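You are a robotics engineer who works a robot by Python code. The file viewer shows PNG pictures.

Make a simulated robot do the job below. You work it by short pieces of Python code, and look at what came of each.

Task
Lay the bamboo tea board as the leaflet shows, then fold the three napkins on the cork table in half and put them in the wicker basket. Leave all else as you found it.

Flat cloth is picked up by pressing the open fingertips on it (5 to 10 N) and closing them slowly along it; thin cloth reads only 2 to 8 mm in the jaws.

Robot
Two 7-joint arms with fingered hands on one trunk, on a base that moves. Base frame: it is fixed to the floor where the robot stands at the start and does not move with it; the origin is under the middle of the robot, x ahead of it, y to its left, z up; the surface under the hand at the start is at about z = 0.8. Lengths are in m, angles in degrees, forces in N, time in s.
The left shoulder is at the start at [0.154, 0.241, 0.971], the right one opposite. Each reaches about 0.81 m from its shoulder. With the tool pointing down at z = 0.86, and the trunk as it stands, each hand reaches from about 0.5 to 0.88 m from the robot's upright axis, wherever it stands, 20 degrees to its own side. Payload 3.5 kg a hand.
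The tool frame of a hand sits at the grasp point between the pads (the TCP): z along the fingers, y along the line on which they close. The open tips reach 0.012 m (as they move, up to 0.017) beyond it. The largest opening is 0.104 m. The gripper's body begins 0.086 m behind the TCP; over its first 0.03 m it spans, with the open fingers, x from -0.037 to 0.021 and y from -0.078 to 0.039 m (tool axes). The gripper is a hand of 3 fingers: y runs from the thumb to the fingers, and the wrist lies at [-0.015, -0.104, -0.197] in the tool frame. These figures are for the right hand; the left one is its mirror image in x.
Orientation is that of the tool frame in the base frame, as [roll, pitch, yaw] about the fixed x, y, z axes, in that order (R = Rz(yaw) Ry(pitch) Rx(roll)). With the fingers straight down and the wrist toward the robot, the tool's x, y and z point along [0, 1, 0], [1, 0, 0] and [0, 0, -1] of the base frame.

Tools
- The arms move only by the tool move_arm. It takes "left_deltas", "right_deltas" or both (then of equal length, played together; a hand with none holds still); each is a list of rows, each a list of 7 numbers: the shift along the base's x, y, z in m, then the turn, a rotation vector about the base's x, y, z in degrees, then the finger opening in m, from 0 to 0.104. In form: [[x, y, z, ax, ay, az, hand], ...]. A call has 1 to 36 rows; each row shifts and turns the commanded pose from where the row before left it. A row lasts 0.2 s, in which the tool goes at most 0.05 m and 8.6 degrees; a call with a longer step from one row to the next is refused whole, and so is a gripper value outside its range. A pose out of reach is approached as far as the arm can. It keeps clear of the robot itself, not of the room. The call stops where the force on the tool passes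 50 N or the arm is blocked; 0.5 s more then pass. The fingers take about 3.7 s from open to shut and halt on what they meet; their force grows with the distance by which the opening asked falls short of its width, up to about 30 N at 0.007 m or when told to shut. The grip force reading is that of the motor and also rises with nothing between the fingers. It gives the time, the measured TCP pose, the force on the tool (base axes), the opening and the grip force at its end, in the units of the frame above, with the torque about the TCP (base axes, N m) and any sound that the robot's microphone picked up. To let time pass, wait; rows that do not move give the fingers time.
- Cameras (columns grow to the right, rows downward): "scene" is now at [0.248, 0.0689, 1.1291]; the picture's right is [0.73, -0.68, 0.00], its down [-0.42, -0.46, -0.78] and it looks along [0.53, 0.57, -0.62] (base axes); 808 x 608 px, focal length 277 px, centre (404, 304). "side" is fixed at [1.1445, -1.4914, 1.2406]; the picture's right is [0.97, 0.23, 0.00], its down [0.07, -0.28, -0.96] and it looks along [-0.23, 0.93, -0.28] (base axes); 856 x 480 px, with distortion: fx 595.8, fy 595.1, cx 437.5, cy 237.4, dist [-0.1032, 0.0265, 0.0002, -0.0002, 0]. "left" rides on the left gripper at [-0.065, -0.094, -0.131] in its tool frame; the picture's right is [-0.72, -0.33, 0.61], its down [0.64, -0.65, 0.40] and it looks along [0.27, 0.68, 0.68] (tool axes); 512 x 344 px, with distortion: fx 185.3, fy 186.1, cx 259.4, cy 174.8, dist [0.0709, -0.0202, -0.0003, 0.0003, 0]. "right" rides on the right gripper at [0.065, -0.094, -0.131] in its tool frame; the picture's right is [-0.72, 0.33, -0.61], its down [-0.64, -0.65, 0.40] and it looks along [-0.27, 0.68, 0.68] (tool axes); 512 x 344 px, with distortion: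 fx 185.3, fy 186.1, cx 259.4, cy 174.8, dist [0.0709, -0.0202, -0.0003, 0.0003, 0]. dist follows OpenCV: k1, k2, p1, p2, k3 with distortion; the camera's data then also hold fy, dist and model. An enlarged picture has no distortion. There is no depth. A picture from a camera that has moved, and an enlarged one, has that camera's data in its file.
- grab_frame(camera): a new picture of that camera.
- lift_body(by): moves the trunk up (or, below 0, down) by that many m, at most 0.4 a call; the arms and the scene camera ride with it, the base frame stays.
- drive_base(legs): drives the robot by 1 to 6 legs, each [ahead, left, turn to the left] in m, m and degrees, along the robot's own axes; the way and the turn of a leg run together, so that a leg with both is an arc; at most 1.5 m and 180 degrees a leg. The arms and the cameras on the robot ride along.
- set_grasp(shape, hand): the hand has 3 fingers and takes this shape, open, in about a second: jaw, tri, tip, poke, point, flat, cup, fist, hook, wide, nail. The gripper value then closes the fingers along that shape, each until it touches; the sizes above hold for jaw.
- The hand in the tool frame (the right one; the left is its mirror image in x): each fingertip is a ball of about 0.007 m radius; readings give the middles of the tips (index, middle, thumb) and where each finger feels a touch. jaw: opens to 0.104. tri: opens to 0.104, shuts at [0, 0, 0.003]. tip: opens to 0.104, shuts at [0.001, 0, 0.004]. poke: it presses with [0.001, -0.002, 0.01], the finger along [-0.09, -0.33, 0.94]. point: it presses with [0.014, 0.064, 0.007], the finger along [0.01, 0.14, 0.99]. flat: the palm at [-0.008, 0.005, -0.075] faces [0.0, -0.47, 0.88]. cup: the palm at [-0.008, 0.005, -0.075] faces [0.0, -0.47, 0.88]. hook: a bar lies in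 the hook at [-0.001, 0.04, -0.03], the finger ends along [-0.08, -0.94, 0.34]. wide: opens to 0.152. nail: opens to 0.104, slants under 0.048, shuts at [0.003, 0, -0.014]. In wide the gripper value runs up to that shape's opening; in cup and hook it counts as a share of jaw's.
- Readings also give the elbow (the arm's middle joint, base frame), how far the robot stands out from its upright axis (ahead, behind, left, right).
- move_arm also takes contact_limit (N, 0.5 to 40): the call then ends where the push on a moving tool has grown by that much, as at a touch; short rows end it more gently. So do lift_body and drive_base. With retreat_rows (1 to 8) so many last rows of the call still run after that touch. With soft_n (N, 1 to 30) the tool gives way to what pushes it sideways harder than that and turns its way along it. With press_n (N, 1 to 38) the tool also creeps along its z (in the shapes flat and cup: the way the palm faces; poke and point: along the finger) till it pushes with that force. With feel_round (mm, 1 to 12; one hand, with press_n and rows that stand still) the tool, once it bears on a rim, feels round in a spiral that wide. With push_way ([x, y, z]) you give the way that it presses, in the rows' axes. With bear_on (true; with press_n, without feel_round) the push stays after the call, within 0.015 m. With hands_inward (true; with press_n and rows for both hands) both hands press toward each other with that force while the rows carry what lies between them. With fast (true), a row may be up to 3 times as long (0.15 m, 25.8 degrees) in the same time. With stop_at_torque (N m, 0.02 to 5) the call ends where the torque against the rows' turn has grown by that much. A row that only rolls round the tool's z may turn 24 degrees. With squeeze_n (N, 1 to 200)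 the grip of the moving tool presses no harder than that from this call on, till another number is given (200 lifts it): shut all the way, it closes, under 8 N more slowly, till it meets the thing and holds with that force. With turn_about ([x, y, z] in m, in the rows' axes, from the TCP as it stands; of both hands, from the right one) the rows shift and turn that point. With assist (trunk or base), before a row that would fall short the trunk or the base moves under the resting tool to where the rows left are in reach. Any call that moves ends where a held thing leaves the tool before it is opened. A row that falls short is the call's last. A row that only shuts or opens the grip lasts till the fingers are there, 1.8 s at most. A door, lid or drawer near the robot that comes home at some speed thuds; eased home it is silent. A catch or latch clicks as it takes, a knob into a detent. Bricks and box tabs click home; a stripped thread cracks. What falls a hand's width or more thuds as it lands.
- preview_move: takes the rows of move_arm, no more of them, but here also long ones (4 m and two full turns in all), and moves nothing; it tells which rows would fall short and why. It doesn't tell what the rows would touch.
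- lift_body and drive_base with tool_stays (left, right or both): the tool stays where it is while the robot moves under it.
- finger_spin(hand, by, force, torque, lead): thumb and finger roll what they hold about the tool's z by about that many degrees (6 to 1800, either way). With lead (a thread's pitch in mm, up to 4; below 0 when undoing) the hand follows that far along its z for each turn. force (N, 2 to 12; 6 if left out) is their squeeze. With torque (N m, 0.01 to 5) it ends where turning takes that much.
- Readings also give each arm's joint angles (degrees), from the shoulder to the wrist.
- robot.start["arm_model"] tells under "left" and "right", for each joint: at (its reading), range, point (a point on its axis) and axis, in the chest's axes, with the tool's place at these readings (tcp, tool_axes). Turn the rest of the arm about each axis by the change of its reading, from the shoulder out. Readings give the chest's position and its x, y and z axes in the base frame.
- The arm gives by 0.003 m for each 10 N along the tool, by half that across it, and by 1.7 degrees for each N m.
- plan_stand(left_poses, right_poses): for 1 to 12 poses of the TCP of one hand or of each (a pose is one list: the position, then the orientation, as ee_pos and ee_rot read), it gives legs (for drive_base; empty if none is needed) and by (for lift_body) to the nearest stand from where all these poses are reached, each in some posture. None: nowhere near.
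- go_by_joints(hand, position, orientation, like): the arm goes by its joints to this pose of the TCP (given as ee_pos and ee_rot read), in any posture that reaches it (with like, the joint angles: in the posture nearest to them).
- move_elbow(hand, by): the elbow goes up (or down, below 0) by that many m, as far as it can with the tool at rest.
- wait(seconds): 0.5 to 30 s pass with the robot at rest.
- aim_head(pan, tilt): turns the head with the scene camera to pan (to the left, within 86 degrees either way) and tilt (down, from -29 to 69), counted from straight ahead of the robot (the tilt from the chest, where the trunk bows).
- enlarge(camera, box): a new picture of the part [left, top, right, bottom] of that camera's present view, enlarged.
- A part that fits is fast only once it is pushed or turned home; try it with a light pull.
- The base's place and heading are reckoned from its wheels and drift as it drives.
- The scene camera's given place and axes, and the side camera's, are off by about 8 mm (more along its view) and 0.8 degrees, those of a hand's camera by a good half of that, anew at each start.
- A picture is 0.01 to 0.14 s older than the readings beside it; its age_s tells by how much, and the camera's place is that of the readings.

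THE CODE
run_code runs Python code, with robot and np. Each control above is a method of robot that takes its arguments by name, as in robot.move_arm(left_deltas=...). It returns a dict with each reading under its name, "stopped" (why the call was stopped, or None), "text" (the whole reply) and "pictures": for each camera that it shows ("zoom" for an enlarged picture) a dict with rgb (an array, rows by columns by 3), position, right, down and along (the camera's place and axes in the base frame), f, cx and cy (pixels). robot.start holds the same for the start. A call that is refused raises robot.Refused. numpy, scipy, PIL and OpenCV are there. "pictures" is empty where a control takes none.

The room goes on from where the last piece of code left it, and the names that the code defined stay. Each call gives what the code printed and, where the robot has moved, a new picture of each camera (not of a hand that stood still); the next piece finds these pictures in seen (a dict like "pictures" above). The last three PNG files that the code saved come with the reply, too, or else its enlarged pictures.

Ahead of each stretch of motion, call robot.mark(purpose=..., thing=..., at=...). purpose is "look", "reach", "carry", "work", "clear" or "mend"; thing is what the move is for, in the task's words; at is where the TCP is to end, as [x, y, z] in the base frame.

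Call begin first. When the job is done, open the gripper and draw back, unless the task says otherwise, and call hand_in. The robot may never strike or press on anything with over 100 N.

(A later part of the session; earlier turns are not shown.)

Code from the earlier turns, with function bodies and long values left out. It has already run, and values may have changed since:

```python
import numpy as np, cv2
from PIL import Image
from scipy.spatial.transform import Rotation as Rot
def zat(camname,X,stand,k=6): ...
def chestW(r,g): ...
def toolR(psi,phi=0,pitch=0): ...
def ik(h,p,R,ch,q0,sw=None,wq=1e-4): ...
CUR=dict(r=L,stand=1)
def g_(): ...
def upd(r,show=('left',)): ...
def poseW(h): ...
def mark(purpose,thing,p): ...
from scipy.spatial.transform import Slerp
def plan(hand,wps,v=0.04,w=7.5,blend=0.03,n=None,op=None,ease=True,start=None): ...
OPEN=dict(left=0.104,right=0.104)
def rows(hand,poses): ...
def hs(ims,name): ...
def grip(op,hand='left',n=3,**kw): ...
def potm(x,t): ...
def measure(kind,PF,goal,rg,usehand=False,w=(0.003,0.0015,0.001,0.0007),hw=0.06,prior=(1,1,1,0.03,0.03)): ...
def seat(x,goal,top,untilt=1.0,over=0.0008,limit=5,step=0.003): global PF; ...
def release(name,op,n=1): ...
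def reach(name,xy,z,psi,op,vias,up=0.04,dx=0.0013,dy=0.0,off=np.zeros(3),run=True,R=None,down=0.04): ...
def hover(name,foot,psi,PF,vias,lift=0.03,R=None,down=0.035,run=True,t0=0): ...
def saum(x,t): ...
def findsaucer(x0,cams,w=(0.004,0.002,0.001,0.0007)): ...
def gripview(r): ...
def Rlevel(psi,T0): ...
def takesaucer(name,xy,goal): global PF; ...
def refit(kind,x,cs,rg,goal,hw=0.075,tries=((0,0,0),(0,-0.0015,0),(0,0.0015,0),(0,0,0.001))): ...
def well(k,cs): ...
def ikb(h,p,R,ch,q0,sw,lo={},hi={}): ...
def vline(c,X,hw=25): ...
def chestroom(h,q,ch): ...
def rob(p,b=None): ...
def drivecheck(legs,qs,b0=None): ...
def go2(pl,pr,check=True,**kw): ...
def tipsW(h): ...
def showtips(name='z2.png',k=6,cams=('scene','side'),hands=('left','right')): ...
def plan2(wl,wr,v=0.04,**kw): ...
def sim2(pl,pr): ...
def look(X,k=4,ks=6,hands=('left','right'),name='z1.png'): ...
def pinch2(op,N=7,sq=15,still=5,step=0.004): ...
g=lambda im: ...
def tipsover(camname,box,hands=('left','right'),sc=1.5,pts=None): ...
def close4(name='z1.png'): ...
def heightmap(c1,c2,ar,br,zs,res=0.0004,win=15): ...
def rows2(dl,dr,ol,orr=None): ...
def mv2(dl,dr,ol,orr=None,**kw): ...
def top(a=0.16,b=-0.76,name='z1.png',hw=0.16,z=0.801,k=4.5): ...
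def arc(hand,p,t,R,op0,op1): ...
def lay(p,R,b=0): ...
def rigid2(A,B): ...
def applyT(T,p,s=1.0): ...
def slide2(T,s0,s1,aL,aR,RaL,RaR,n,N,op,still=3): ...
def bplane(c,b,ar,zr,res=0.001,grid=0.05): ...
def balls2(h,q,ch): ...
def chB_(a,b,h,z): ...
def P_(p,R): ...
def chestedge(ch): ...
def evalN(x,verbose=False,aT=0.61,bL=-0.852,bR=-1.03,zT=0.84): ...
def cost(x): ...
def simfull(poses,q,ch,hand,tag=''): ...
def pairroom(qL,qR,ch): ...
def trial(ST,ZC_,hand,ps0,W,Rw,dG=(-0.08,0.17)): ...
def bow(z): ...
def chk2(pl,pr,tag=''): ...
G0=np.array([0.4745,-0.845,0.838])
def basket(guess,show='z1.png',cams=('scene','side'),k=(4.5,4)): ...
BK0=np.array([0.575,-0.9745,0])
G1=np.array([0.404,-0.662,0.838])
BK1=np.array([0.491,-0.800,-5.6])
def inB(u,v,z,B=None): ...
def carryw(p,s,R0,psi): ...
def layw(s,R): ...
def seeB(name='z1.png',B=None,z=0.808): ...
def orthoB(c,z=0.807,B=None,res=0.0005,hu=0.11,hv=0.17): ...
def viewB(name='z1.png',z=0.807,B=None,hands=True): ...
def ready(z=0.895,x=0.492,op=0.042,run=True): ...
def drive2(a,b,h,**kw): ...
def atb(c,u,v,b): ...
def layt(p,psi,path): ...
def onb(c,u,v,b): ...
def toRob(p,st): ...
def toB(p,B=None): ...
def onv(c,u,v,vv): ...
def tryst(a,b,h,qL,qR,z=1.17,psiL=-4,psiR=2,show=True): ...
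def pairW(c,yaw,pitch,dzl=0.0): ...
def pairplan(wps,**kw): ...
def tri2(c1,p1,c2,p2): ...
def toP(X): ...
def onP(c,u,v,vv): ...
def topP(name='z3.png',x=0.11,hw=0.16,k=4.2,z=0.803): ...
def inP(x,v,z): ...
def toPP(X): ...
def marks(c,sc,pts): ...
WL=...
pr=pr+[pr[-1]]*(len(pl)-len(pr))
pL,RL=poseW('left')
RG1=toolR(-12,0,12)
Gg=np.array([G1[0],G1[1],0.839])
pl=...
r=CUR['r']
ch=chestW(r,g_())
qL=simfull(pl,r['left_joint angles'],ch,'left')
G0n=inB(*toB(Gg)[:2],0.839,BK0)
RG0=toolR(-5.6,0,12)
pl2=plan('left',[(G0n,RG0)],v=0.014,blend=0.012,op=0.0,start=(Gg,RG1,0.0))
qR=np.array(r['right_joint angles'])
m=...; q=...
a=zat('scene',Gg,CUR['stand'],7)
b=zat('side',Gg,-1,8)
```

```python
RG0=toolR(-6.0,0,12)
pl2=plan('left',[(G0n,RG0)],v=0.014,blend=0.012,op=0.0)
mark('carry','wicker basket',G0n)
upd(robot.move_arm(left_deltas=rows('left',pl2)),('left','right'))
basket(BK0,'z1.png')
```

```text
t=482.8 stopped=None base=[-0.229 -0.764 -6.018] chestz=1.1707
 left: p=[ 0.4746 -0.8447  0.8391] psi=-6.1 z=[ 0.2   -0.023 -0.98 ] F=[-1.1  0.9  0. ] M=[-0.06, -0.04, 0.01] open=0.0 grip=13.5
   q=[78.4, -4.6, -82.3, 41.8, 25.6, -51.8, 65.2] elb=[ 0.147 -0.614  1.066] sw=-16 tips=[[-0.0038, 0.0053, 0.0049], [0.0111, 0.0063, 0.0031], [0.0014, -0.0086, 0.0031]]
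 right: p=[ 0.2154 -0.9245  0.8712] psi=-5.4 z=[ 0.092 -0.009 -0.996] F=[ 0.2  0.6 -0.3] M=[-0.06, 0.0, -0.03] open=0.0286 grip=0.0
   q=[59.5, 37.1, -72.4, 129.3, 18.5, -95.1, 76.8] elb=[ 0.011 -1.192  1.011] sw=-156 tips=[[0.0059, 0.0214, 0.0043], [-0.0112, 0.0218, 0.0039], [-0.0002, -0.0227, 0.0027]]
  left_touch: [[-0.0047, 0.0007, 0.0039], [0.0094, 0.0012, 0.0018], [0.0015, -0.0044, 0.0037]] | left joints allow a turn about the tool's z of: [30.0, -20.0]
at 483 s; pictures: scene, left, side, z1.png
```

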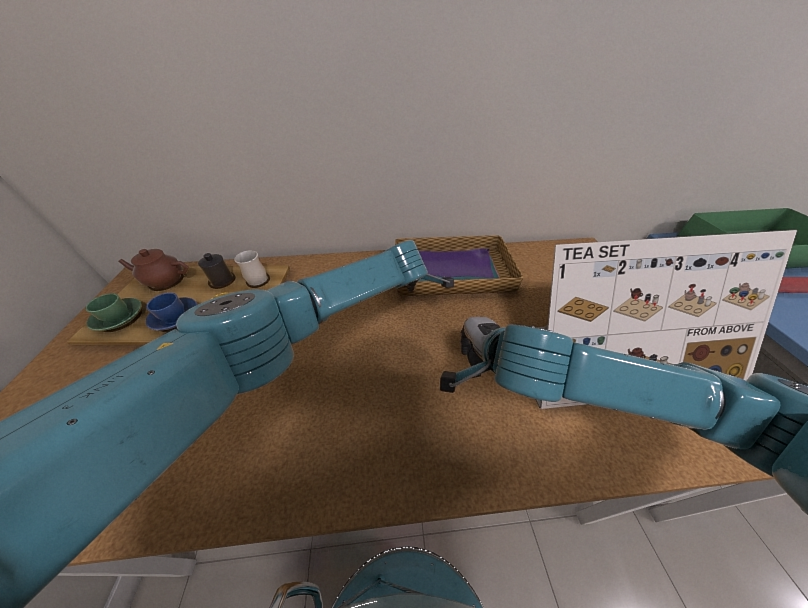

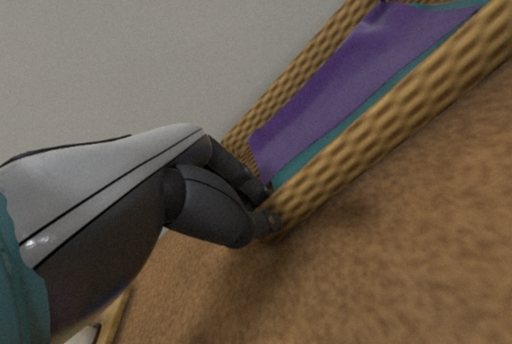

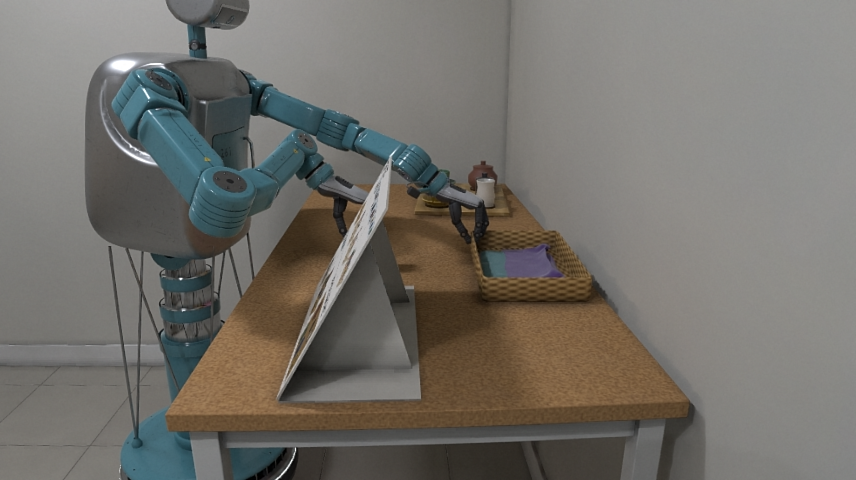

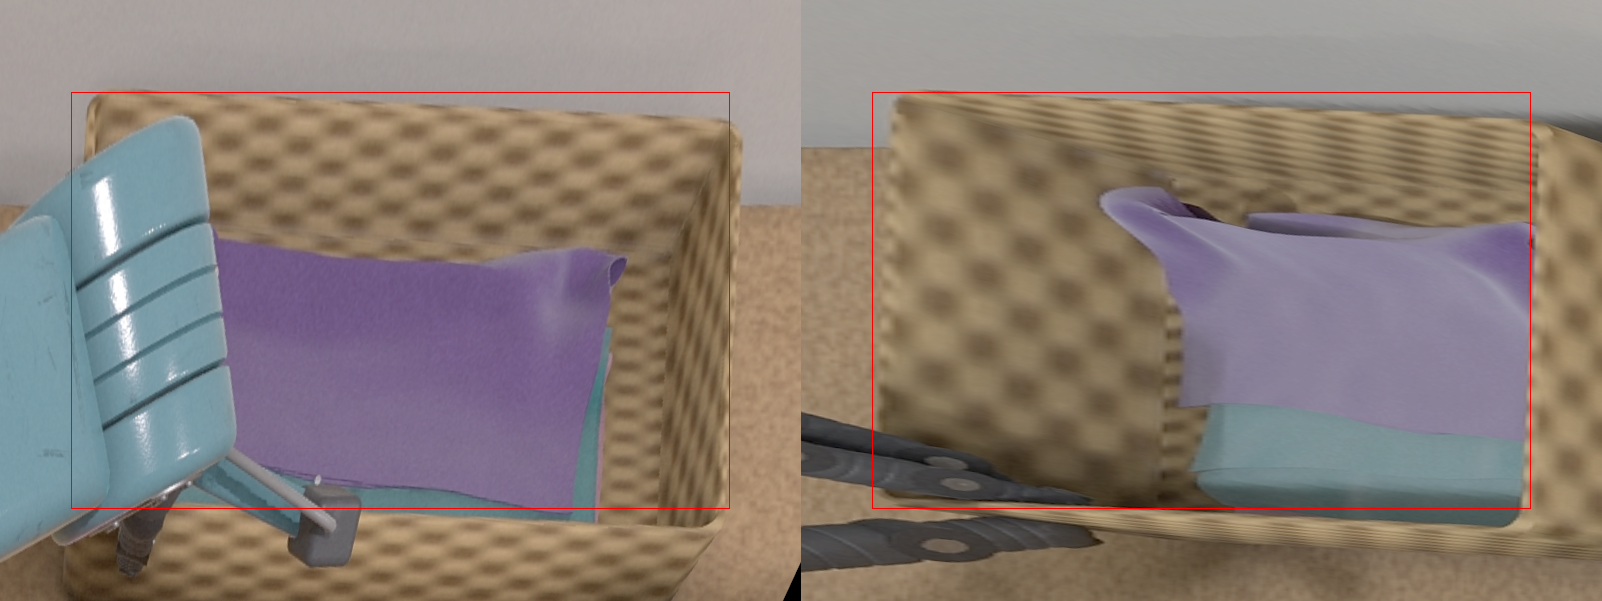

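```python
pL,RL=poseW('left'); pR,RR_=poseW('right')
LW=np.array([0.235,-0.66,0.90])
mark('clear','wicker basket',LW)
Rt=toolR(-8,0,8)
pl=[(pL,RL,0.034)]+plan('left',[(pL+[0,0,0.05],RL,0.036),(np.array([0.40,-0.80,0.915]),RL,0.05),(LW,Rt,0.07)],v=[0.016,0.03,0.035],blend=0.012,start=(pL,RL,0.034))
pr=[(pR,RR_,float(o)) for o in np.r_[0.03,np.linspace(0.034,0.07,len(pl)-1)]]
chk2(pl,pr)
go2(pl,pr)
basket(BK0,'z1.png')
```

```text
left q [ 72.  49. -82. 137.  24. -89.  83.] sw -11 err 0.0 leaf 0.156 chest 0.007 max b -0.285 elb z 1.066 q4 [ 42. 137.] q6 89
 right q [ 60.  37. -72. 129.  19. -95.  77.] sw -156 err 0.0 leaf 0.098 chest 0.087 max b -0.828 elb z 1.011 q4 [129. 129.] q6 95
  rows 15 between the arms 0.063
t=487.6 stopped=None base=[-0.229 -0.764 -6.018] chestz=1.1694
 left: p=[ 0.2346 -0.6603  0.8999] psi=-7.6 z=[ 0.148 -0.02  -0.989] F=[-0.1 -0.8  0. ] M=[0.08, 0.03, 0.08] open=0.0703 grip=0.2
   q=[76.8, 48.7, -87.5, 137.6, 24.1, -88.4, 86.8] elb=[ 0.098 -0.348  1.084] sw=-7 tips=[[-0.0056, 0.0412, 0.0043], [0.0107, 0.0424, 0.0039], [0.0001, -0.0428, 0.0034]]
 right: p=[ 0.2154 -0.9249  0.8708] psi=-5.4 z=[ 0.092 -0.009 -0.996] F=[ 0.1  0.5 -0.3] M=[-0.04, 0.0, -0.04] open=0.0722 grip=0.1
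   q=[59.6, 37.1, -72.3, 129.5, 18.7, -95.3, 76.8] elb=[ 0.011 -1.192  1.01 ] sw=-156 tips=[[0.0069, 0.0424, 0.0042], [-0.0106, 0.0416, 0.0036], [0.0, -0.0425, 0.003]]
  left joints allow a turn about the tool's z of: [250.0, -80.0] | right joints allow a turn about the tool's z of: [80.0, -250.0]
at 488 s; pictures: scene, right, left, side, z1.png
```

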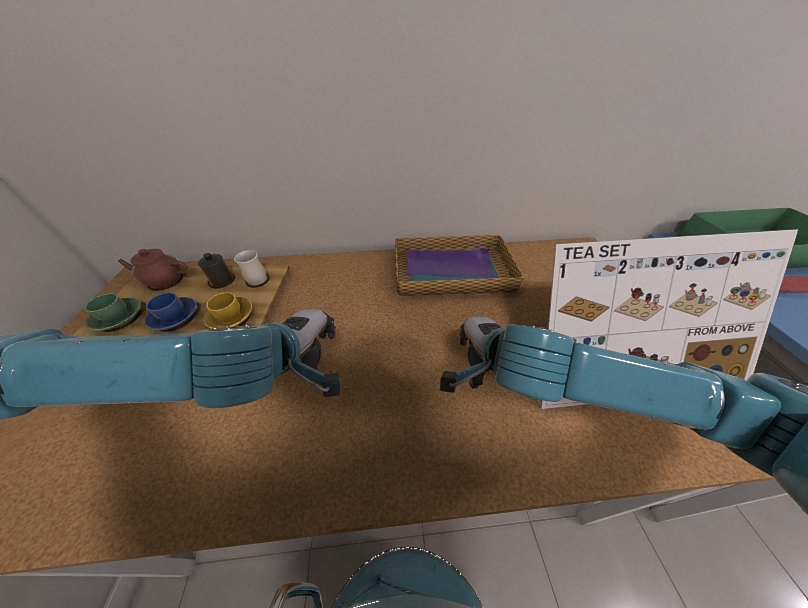

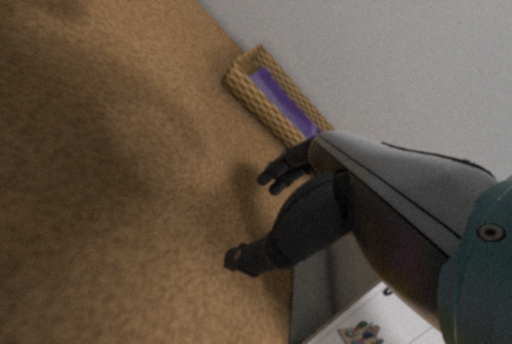

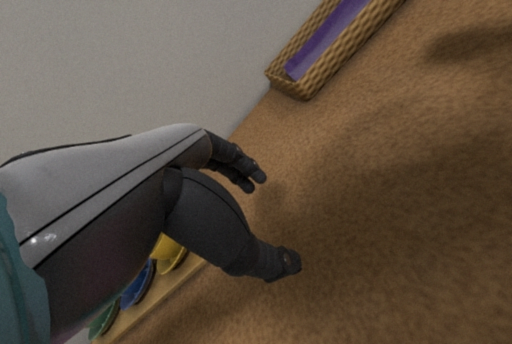

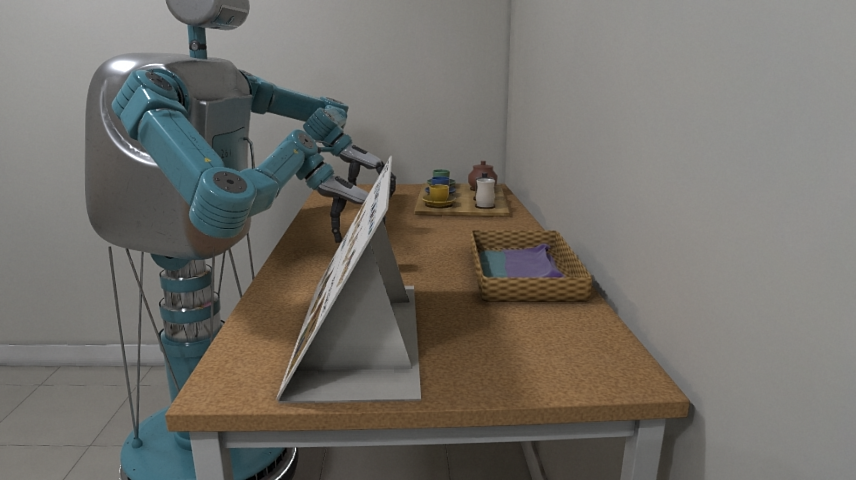

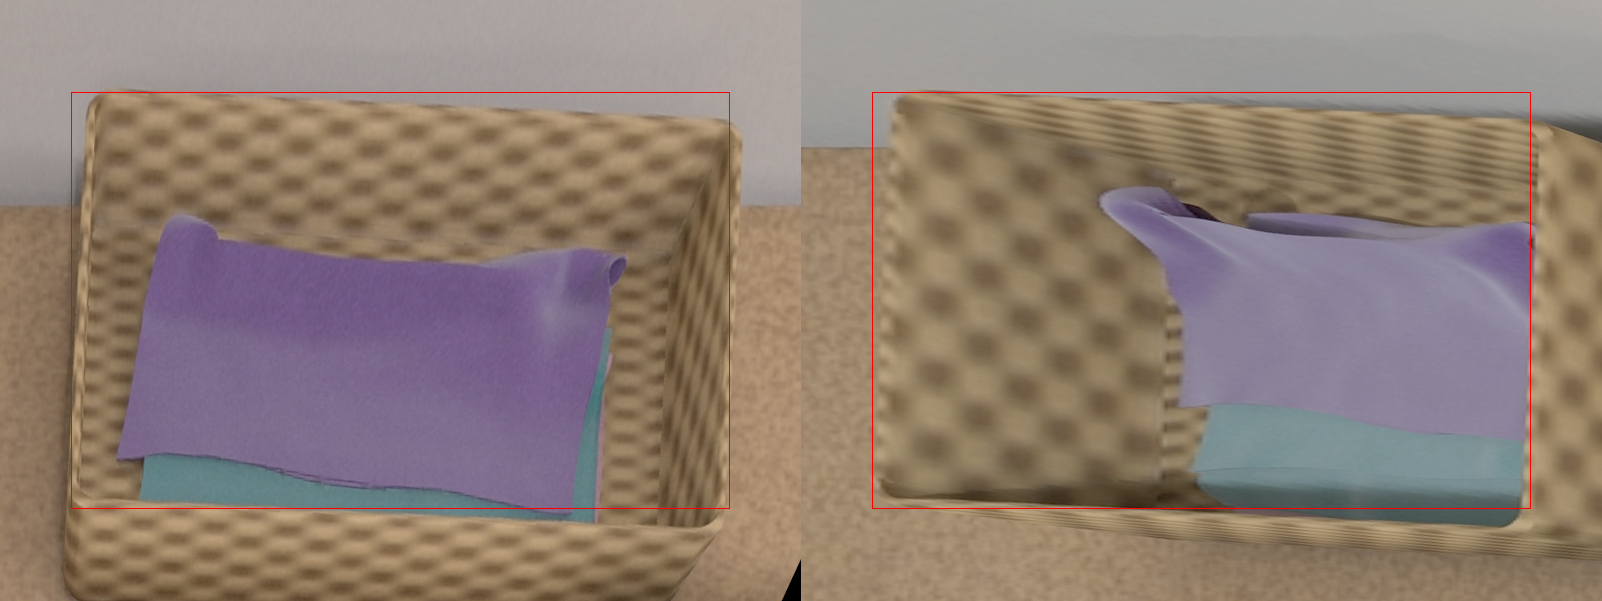

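```python
a=robot.enlarge(camera='scene',box=[70,215,300,345])['pictures']['zoom']['rgb']; b=robot.enlarge(camera='scene',box=[540,220,808,410])['pictures']['zoom']['rgb']
hs([a,b],'z1.png')
a=robot.enlarge(camera='side',box=[400,145,530,225])['pictures']['zoom']['rgb']; b=robot.enlarge(camera='side',box=[460,215,610,310])['pictures']['zoom']['rgb']
hs([a,b],'z2.png')
s0=robot.start['pictures']['side']['rgb']; s1=robot.grab_frame(camera='side')['pictures']['side']['rgb']
Image.fromarray(cv2.resize(np.hstack([s0[130:430,230:700],s1[130:430,230:700]]),None,fx=1.8,fy=1.8,interpolation=cv2.INTER_CUBIC)).save('z3.png')
```

```text
at 488 s; pictures: z1.png, z2.png, z3.png
```

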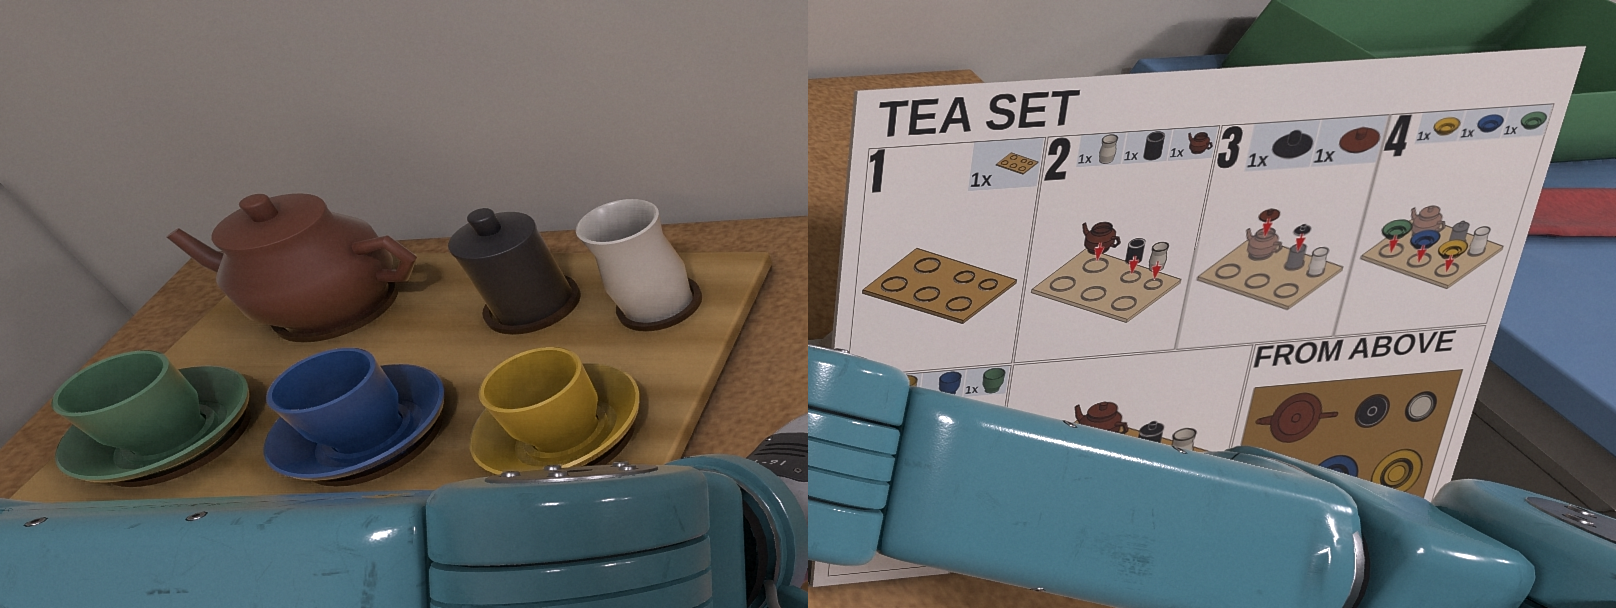

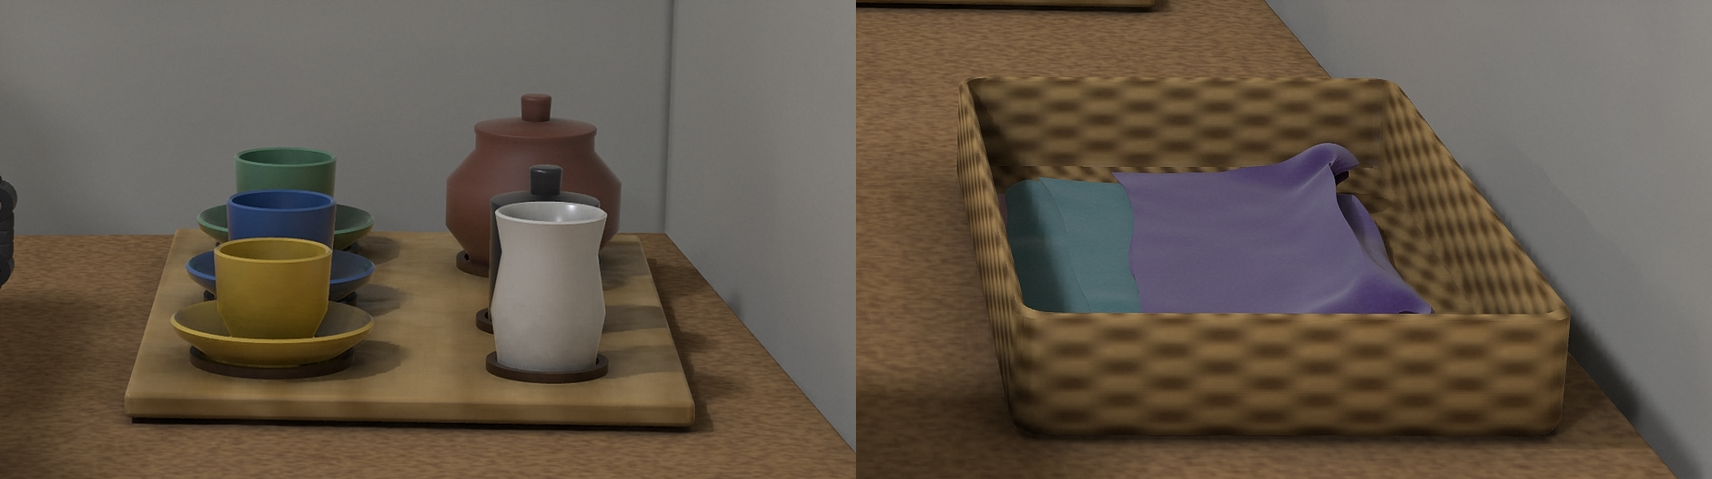

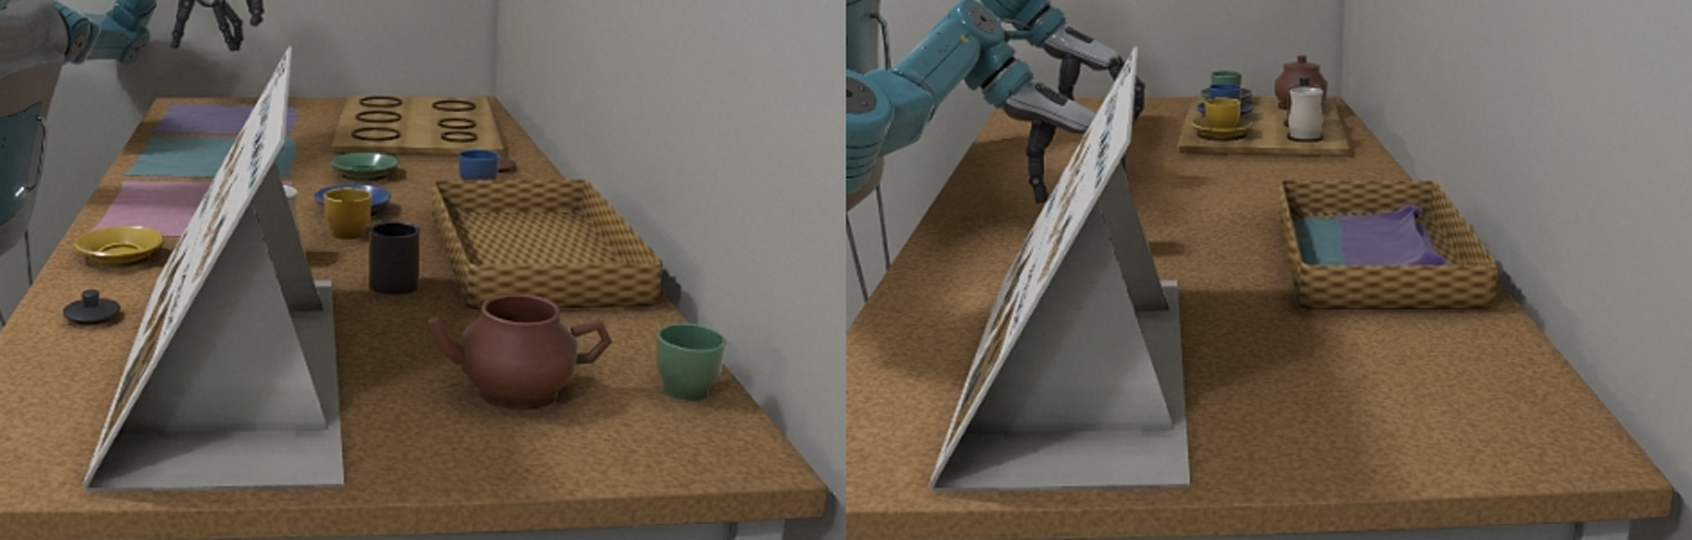

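Request:
hand_in()

```text
Handed in.
```

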